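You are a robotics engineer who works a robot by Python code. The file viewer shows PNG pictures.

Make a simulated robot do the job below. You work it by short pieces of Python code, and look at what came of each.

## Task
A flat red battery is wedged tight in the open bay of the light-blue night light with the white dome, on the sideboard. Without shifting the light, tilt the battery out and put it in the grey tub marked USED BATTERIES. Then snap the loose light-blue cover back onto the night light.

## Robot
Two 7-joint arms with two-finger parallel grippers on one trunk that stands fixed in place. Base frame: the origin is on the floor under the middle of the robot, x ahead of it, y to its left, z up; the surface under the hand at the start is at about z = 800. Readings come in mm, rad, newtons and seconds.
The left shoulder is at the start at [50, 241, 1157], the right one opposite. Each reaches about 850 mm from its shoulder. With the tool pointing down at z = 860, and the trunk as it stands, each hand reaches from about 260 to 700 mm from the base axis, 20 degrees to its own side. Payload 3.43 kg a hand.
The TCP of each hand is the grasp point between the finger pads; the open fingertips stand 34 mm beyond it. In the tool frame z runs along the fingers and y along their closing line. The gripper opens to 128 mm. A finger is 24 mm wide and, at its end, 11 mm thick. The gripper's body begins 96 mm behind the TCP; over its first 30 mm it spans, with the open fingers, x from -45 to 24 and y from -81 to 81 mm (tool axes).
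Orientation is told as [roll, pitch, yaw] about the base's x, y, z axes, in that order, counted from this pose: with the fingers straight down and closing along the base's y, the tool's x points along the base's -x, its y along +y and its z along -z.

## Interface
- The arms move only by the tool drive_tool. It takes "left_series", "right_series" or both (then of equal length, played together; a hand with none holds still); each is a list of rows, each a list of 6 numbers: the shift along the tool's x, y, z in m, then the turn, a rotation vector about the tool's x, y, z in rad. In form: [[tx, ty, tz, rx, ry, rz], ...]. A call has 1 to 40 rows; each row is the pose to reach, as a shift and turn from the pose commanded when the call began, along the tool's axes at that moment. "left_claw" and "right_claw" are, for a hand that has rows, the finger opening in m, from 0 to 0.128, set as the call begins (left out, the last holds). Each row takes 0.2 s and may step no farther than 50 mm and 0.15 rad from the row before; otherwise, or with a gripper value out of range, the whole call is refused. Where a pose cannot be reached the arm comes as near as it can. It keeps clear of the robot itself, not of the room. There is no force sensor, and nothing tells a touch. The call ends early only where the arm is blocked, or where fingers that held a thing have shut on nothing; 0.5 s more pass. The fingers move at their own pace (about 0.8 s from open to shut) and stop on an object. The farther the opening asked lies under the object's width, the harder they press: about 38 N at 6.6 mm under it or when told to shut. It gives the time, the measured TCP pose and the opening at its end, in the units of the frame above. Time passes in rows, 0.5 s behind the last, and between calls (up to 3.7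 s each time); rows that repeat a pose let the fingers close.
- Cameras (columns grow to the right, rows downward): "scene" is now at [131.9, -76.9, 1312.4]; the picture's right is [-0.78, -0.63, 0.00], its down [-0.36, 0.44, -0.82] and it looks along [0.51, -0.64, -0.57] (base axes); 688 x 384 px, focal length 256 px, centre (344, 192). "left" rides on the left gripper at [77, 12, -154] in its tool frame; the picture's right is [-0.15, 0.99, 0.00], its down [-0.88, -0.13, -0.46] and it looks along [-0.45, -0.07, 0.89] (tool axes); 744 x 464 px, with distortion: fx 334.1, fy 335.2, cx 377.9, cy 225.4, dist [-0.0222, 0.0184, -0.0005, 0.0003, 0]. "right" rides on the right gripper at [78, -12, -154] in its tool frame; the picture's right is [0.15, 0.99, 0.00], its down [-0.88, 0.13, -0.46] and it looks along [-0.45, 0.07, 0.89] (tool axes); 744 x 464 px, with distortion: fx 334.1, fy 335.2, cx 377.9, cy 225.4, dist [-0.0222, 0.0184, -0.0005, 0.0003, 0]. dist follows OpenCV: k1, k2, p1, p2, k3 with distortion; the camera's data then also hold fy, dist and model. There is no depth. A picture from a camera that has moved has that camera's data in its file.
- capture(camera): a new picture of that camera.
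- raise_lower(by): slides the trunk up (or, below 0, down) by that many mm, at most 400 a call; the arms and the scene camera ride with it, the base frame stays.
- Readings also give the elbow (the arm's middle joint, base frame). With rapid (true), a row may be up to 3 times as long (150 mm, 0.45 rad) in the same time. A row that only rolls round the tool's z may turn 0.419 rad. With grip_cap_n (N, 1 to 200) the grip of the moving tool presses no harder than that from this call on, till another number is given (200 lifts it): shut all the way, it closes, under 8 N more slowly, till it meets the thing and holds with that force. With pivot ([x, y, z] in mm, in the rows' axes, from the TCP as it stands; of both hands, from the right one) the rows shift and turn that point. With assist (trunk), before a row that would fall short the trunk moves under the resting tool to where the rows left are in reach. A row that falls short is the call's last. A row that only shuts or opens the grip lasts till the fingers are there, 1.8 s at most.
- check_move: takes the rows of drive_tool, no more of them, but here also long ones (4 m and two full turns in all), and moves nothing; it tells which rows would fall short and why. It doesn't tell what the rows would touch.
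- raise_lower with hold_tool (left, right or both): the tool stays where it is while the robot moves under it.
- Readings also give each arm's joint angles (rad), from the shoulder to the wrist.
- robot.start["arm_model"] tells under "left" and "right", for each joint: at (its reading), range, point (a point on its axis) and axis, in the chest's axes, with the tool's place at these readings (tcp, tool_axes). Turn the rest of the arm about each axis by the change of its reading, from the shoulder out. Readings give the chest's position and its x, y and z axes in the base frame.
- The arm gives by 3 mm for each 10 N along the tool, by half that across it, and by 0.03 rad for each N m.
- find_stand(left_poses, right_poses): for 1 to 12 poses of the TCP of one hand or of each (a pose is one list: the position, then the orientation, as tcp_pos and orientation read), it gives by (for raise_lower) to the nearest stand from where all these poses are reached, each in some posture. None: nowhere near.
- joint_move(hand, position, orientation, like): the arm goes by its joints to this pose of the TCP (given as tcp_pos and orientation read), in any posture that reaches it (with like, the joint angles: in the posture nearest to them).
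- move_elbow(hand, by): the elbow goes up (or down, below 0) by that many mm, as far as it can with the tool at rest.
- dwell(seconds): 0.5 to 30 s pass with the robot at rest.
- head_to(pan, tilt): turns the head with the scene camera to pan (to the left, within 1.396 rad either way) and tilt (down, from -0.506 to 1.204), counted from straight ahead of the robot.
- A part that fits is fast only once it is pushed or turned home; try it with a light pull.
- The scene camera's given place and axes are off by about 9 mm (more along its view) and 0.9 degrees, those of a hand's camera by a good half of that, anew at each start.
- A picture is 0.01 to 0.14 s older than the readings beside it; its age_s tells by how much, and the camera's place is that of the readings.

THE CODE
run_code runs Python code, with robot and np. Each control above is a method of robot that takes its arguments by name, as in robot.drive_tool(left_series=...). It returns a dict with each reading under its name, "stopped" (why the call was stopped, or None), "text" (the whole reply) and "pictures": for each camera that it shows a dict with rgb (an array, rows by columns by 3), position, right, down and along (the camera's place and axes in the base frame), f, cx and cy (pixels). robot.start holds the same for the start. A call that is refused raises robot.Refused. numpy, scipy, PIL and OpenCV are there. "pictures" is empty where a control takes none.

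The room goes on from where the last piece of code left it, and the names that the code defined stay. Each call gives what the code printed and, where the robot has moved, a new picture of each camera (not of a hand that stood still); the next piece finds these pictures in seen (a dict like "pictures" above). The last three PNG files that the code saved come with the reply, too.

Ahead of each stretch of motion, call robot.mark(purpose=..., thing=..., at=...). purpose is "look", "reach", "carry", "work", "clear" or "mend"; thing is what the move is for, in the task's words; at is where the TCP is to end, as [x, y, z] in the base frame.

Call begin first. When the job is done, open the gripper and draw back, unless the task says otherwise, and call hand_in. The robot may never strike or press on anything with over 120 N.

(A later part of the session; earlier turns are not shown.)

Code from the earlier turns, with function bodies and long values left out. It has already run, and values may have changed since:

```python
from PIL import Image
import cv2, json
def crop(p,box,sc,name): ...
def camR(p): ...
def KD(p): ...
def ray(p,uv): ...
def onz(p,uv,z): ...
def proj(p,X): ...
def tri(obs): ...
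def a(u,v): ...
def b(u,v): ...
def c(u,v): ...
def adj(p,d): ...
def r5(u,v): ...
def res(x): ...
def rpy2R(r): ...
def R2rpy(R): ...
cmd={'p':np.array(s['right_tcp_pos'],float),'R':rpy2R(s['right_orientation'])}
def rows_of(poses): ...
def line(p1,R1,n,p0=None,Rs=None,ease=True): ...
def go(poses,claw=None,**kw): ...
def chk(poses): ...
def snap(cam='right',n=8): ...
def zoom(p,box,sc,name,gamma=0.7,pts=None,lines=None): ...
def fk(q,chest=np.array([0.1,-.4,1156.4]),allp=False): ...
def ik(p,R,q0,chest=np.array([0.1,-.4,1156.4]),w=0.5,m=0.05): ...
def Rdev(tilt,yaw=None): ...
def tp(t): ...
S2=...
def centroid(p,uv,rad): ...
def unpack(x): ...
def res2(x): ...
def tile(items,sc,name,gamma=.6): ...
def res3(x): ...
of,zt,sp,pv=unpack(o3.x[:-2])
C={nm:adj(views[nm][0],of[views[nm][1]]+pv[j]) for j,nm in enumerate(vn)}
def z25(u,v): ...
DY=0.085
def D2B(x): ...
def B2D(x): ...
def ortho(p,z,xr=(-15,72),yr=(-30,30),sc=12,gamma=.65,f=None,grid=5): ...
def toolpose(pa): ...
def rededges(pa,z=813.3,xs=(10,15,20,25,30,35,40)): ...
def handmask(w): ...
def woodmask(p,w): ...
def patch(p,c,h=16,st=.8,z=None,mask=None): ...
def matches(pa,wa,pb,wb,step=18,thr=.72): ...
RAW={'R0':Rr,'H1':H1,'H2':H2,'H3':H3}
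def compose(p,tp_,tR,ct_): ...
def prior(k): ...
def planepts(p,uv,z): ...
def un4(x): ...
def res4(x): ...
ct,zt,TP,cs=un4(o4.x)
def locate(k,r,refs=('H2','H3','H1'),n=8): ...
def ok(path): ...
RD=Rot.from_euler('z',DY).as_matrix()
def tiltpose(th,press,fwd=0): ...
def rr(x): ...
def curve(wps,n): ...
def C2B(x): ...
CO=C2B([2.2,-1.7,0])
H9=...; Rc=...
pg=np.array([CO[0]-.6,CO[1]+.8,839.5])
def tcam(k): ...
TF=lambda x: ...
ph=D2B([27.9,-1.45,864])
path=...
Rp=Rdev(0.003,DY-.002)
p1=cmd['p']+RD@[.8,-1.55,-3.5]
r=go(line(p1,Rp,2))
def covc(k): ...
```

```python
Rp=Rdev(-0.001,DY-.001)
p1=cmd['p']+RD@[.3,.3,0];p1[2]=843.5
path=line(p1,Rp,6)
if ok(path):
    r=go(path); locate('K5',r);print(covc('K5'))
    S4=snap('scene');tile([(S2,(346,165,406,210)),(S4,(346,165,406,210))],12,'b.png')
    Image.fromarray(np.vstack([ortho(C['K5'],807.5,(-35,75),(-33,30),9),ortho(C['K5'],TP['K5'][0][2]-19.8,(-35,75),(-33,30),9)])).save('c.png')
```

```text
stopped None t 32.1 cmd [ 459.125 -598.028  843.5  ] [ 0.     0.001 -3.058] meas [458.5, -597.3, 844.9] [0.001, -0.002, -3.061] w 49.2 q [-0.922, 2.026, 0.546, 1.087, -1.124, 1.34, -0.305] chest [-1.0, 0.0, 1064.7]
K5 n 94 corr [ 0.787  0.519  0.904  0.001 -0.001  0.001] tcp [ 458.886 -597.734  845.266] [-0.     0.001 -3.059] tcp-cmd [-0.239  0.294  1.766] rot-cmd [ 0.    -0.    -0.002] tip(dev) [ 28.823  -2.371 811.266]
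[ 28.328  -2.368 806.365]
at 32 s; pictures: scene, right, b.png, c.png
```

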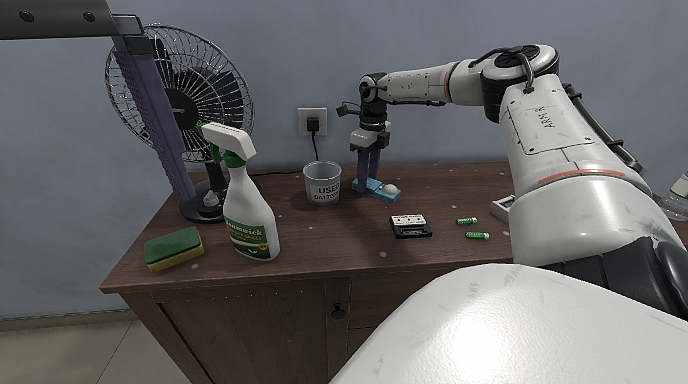

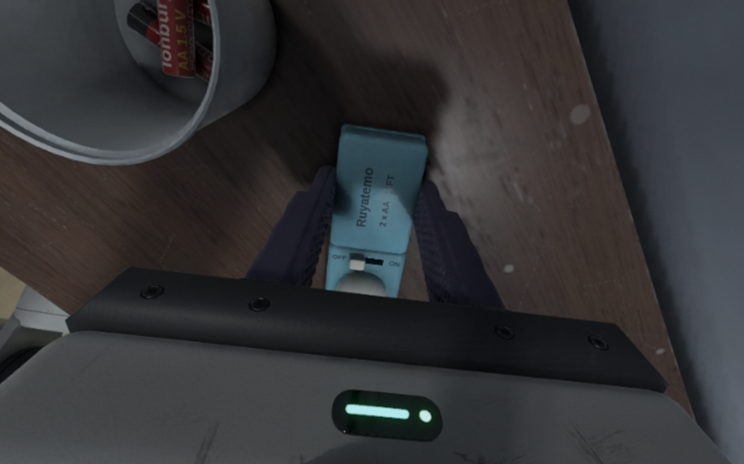

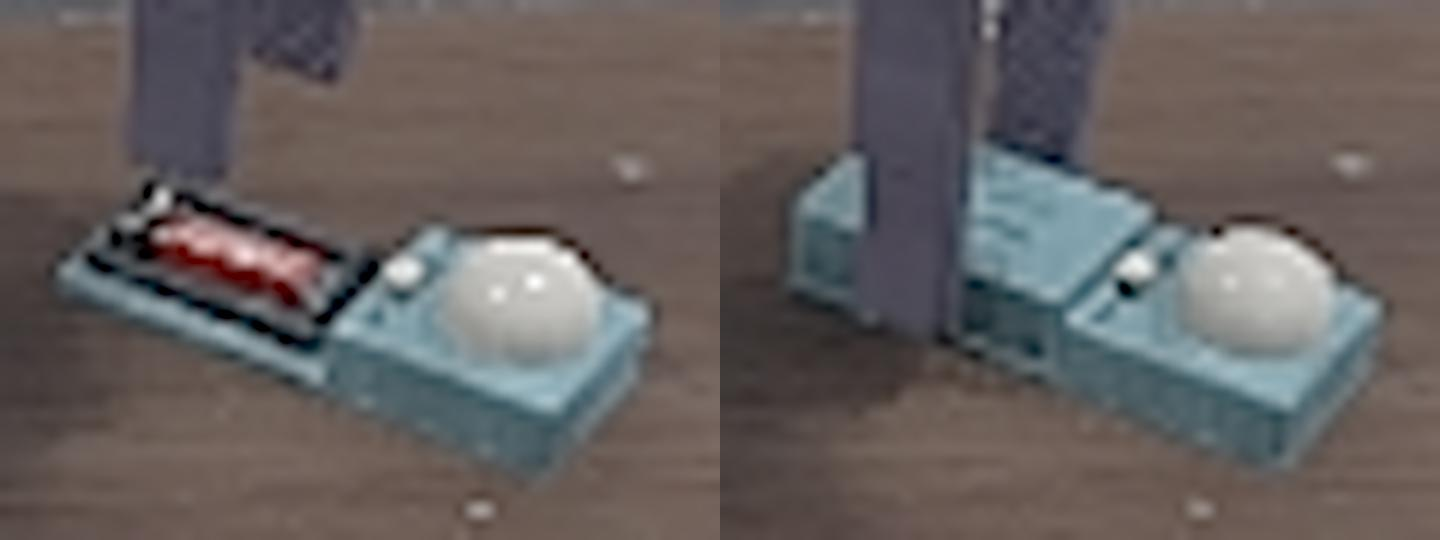

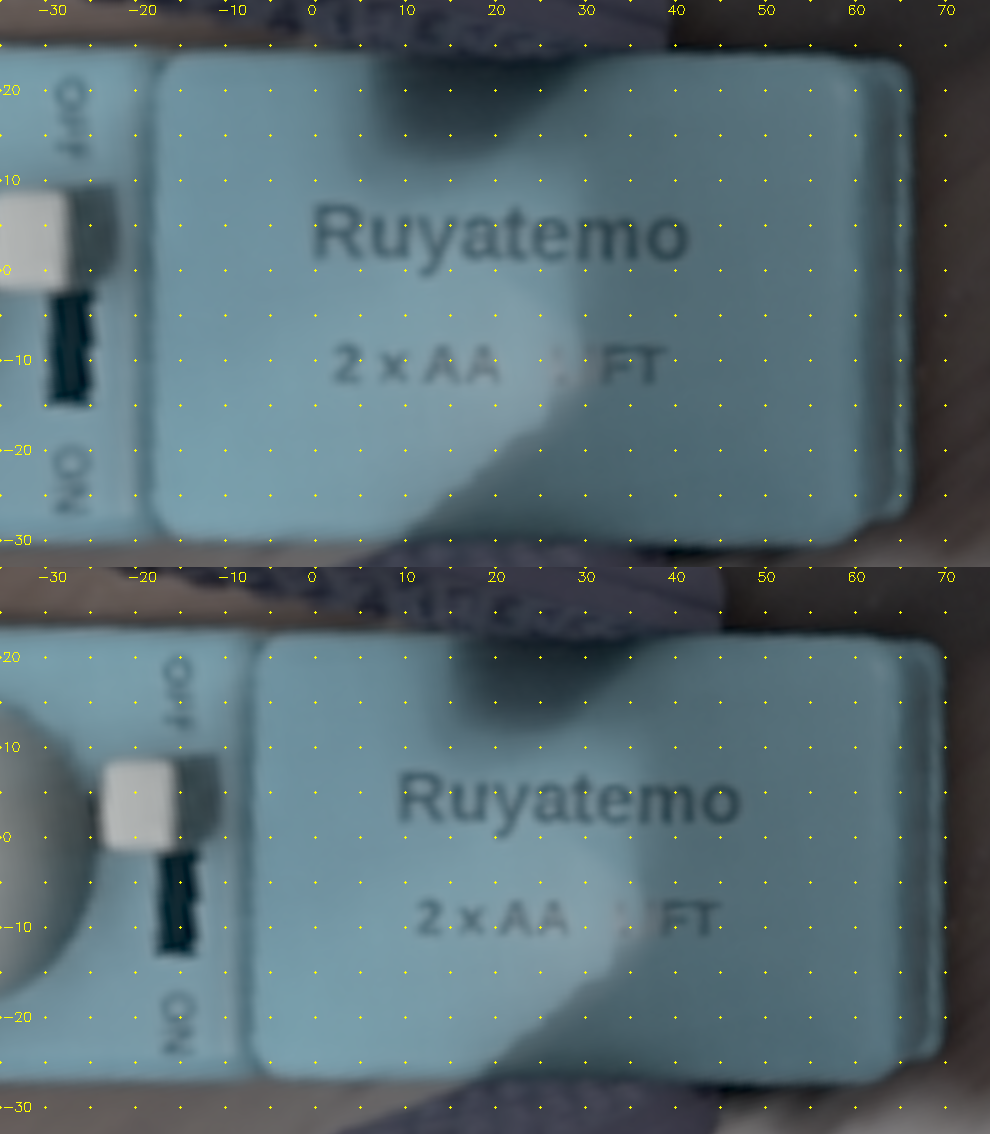

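```python
ps=cmd['p'].copy();up=lambda d:(ps+[0,0,d],Rp)
robot.mark(purpose='work',thing='light-blue cover',at=[float(ps[0]),float(ps[1]),845.])
r=go([up(-2.5),up(-5),up(-7)]); locate('K6',r,refs=('K5','K4'));print(covc('K6'))
r=go([up(-3),up(1),up(3.5),up(5)]); locate('K7',r,refs=('K5','K4'));print(covc('K7'))
S5=snap('scene');tile([(S4,(346,165,406,210)),(S5,(346,165,406,210))],12,'b.png')
tile([(RAW[k],(320,115,440,300)) for k in('K5','K6','K7')],4,'a.png')
def shift(pa,pb,box):
    g=lambda p:p['avg'].mean(2).astype(np.float32)[box[1]:box[3],box[0]:box[2]]
    return cv2.findTransformECC(g(pa),g(pb),np.eye(2,3,dtype=np.float32),cv2.MOTION_TRANSLATION)[1][:,2]
for k in('K6','K7'): print(k,'switch',shift(RAW['K5'],RAW[k],(332,252,402,280)),'text',shift(RAW['K5'],RAW[k],(350,162,400,232)))
print('scene dome',shift(S4,S5,(380,180,404,206)))
```

```text
stopped None t 32.9 cmd [ 459.125 -598.028  836.5  ] [ 0.     0.001 -3.058] meas [458.5, -597.2, 844.8] [0.003, 0.0, -3.061] w 49.2 q [-0.929, 2.03, 0.546, 1.082, -1.121, 1.337, -0.309] chest [-1.6, 1.1, 1066.5]
K6 n 77 corr [ 0.741  0.562  0.925  0.001 -0.     0.001] tcp [ 458.795 -597.557  845.222] [ 0.001  0.001 -3.059] tcp-cmd [-0.329  0.471  8.722] rot-cmd [-0.001 -0.    -0.001] tip(dev) [ 28.749  -2.244 811.222]
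[ 28.255  -2.249 806.322]
stopped None t 33.9 cmd [ 459.125 -598.028  848.5  ] [ 0.     0.001 -3.058] meas [458.2, -598.5, 848.3] [0.0, 0.003, -3.057] w 49.2 q [-0.908, 2.025, 0.541, 1.091, -1.126, 1.346, -0.305] chest [0.7, -0.0, 1065.3]
K7 n 86 corr [ 0.736  0.836  0.059  0.001 -0.    -0.   ] tcp [ 458.015 -598.044  847.928] [-0.001  0.003 -3.058] tcp-cmd [-1.11  -0.016 -0.572] rot-cmd [ 0.001 -0.002 -0.001] tip(dev) [ 27.985  -2.592 813.928]
[ 27.498  -2.587 809.026]
K6 switch [0.046 0.002] text [-0.02  -0.036]
K7 switch [ 0.004 -0.033] text [0.028 0.006]
scene dome [ 0.473 -0.574]
at 34 s; pictures: scene, b.png, a.png
```

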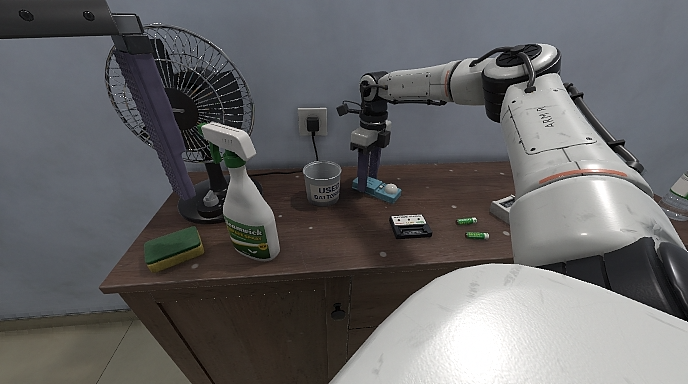

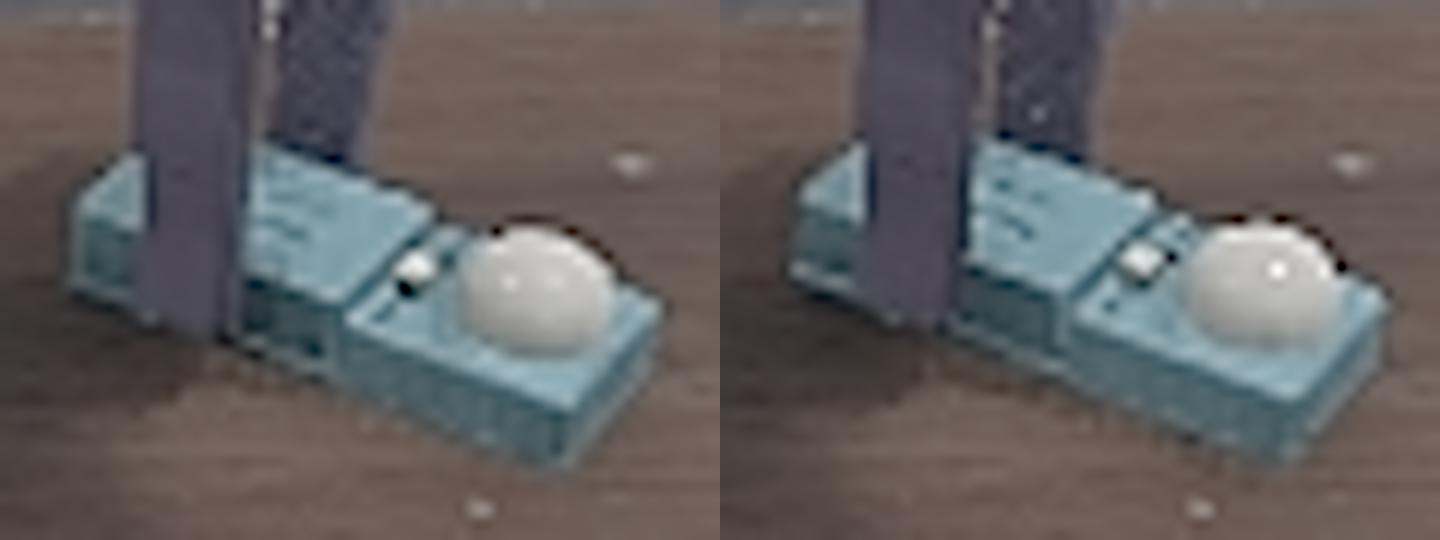

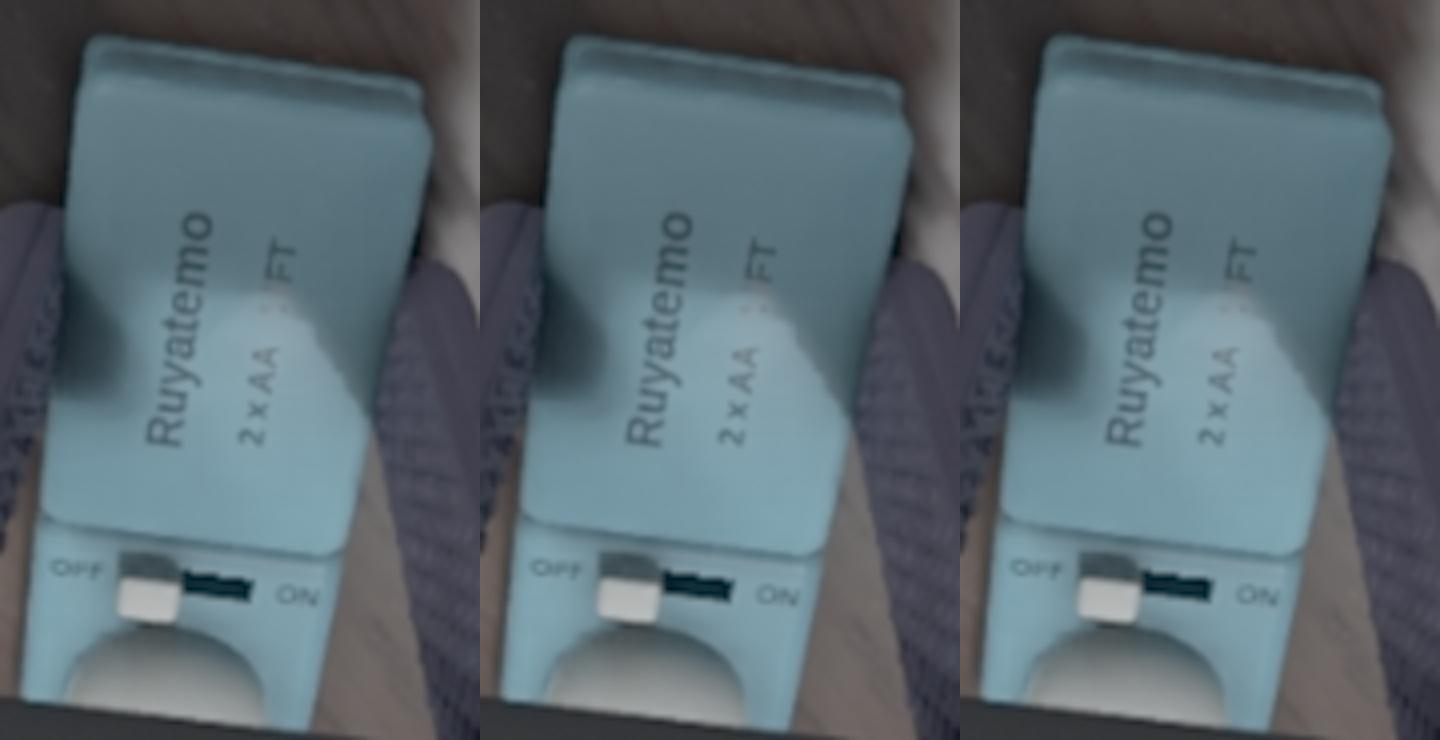

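```python
pe=ps+RD@[2.7,2.1,.3]
robot.mark(purpose='work',thing='light-blue cover',at=[float(pe[0]),float(pe[1]),845.])
r=go([(pe+[0,0,4.2],Rp),(pe+[0,0,1.8],Rp),(pe,Rp)])
pf_=np.array([440,-580,950.])
robot.mark(purpose='clear',thing='night light',at=[float(x) for x in pf_])
r=go([(pe,Rp)],claw=80)
path=curve([(pe+[0,0,45],Rp),(pf_,Rp)],6)
if r['right_width']>65 and ok(path):
    r=go(path); locate('E',r,refs=('H2','H1'))
    Image.fromarray(np.vstack([ortho(C['H2'],820,(-75,80),(-35,35),7),ortho(C['E'],820,(-75,80),(-35,35),7)])).save('a.png')
    S6=snap('scene');zoom(S2,(120,120,560,285),3,'t1.jpg');zoom(S6,(120,120,560,285),3,'t2.jpg')
    Image.fromarray(np.vstack([np.array(Image.open(f)) for f in('t1.jpg','t2.jpg')])).save('b.png')
```

```text
stopped None t 34.8 cmd [ 461.636 -595.707  843.8  ] [ 0.     0.001 -3.058] meas [461.4, -594.6, 844.9] [0.0, 0.001, -3.057] w 49.2 q [-0.925, 2.037, 0.545, 1.084, -1.114, 1.335, -0.304] chest [0.6, -0.0, 1065.4]
stopped None t 35.5 cmd [ 461.636 -595.707  843.8  ] [ 0.     0.001 -3.058] meas [461.4, -594.5, 844.9] [0.0, 0.001, -3.057] w 80.0 q [-0.925, 2.037, 0.543, 1.084, -1.114, 1.337, -0.302] chest [0.6, -0.0, 1065.4]
stopped None t 37.2 cmd [ 440. -580.  950.] [ 0.     0.001 -3.058] meas [441.2, -579.5, 949.8] [0.002, 0.001, -3.058] w 80.0 q [-0.625, 2.012, 0.548, 1.171, -1.197, 1.593, -0.23] chest [0.7, -0.0, 1065.5]
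E n 117 corr [-0.107 -0.014  0.873  0.001 -0.001  0.   ] tcp [ 440.939 -580.038  950.22 ] [ 0.001  0.003 -3.058] tcp-cmd [ 0.939 -0.038  0.22 ] rot-cmd [-0.001 -0.002 -0.001] tip(dev) [ 12.499  16.737 916.22 ]
at 37 s; pictures: scene, right, a.png, b.png
```

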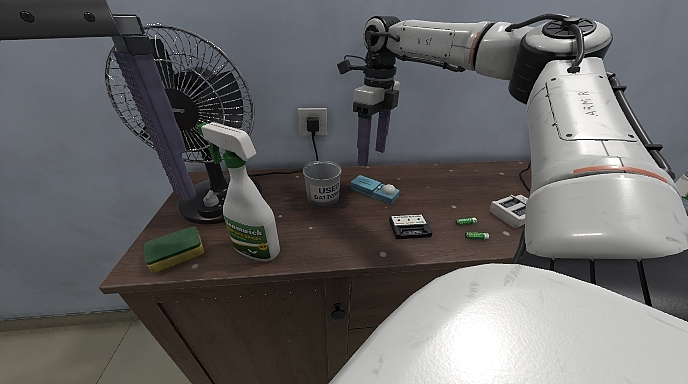

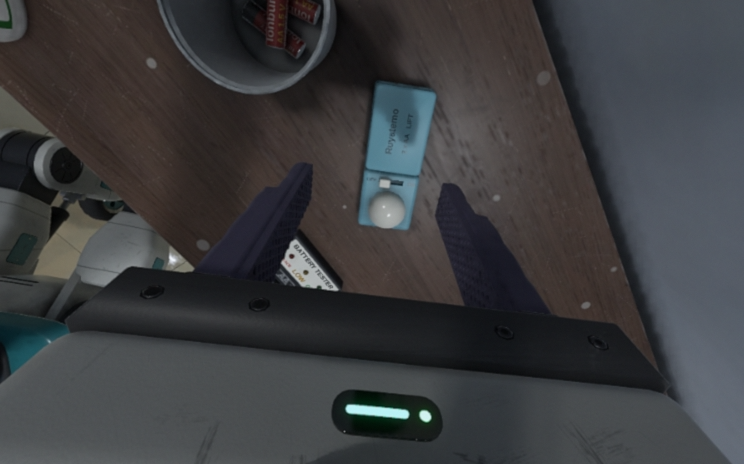

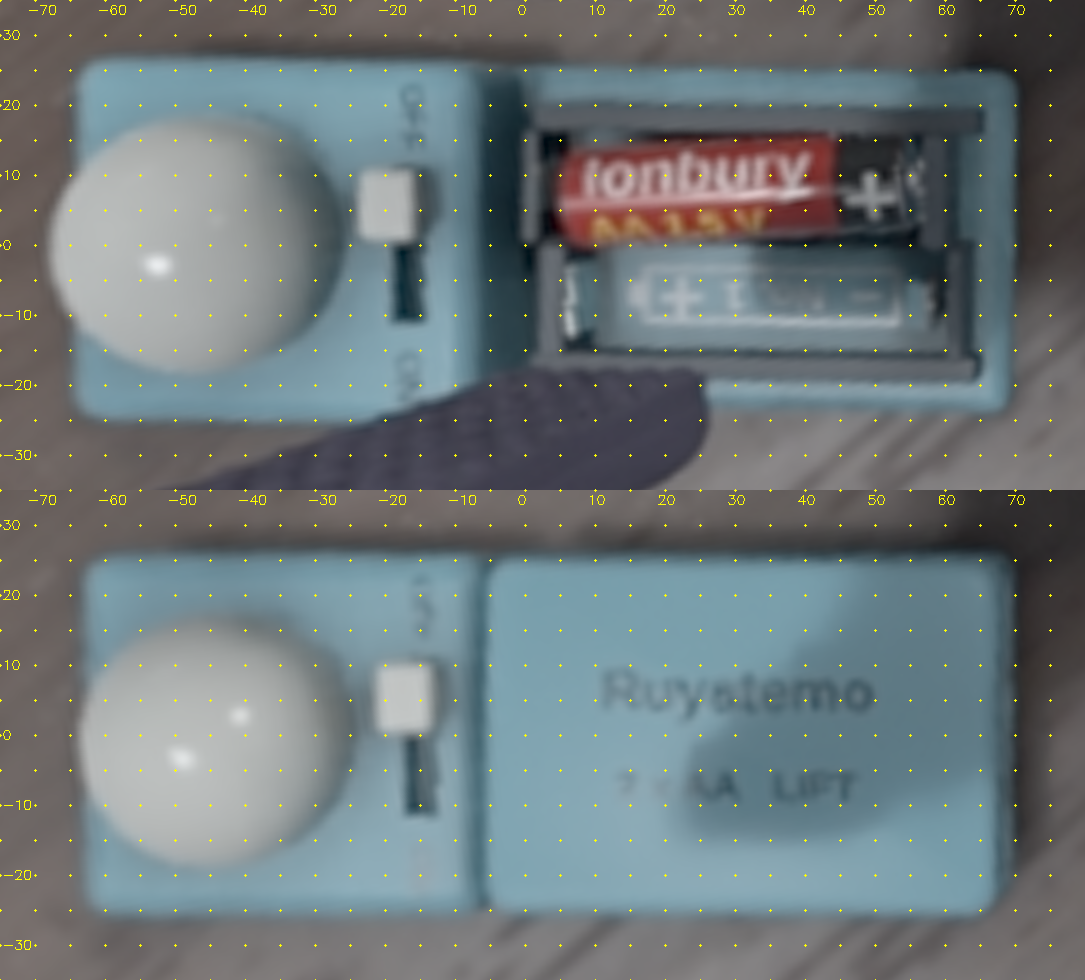

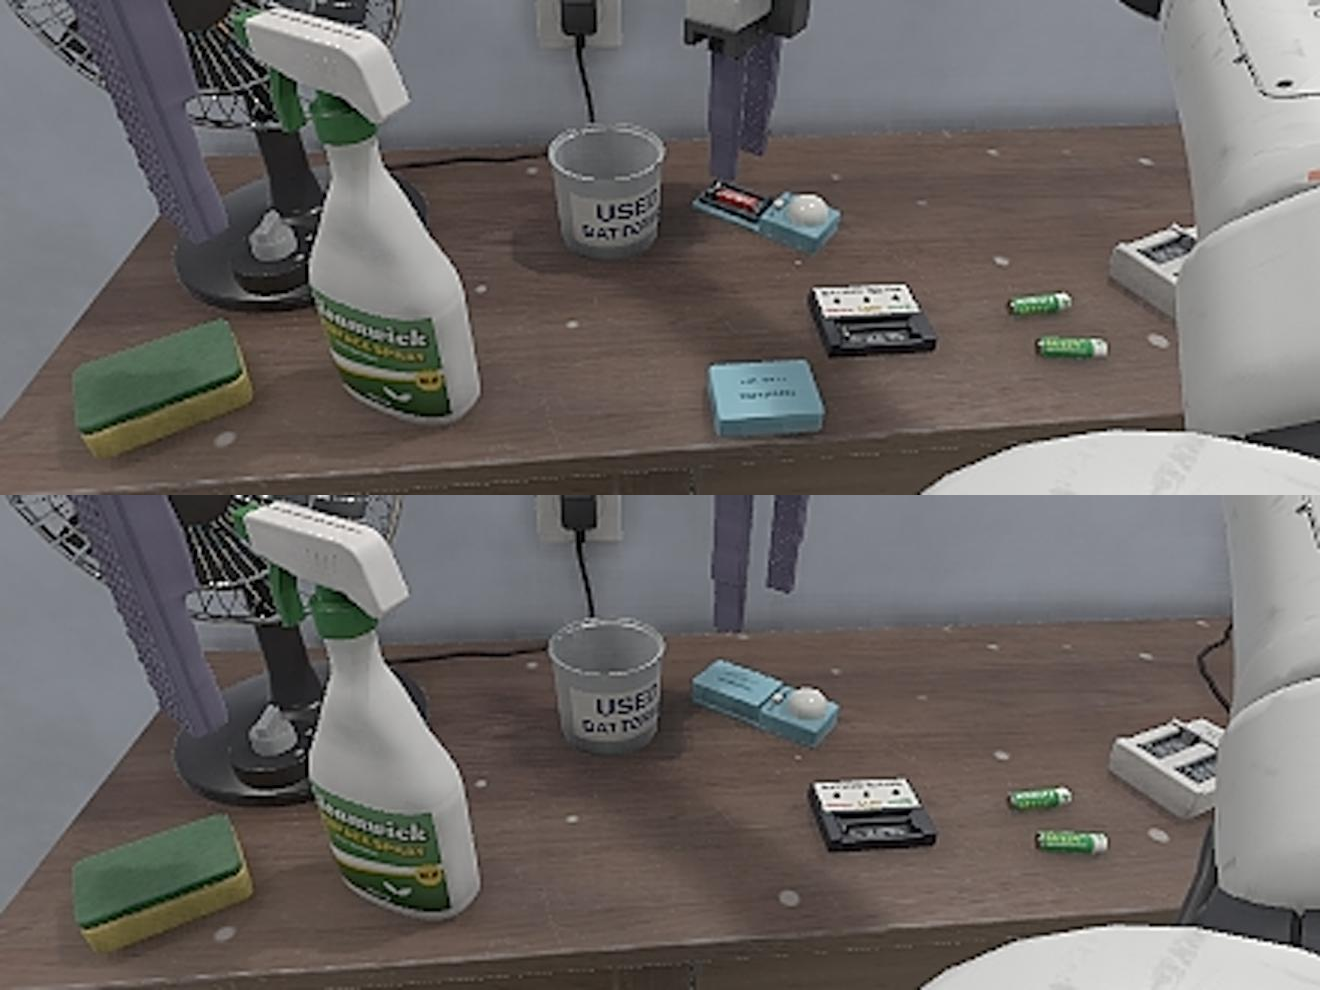

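Request:
hand_in()

```text
Handed in.
```

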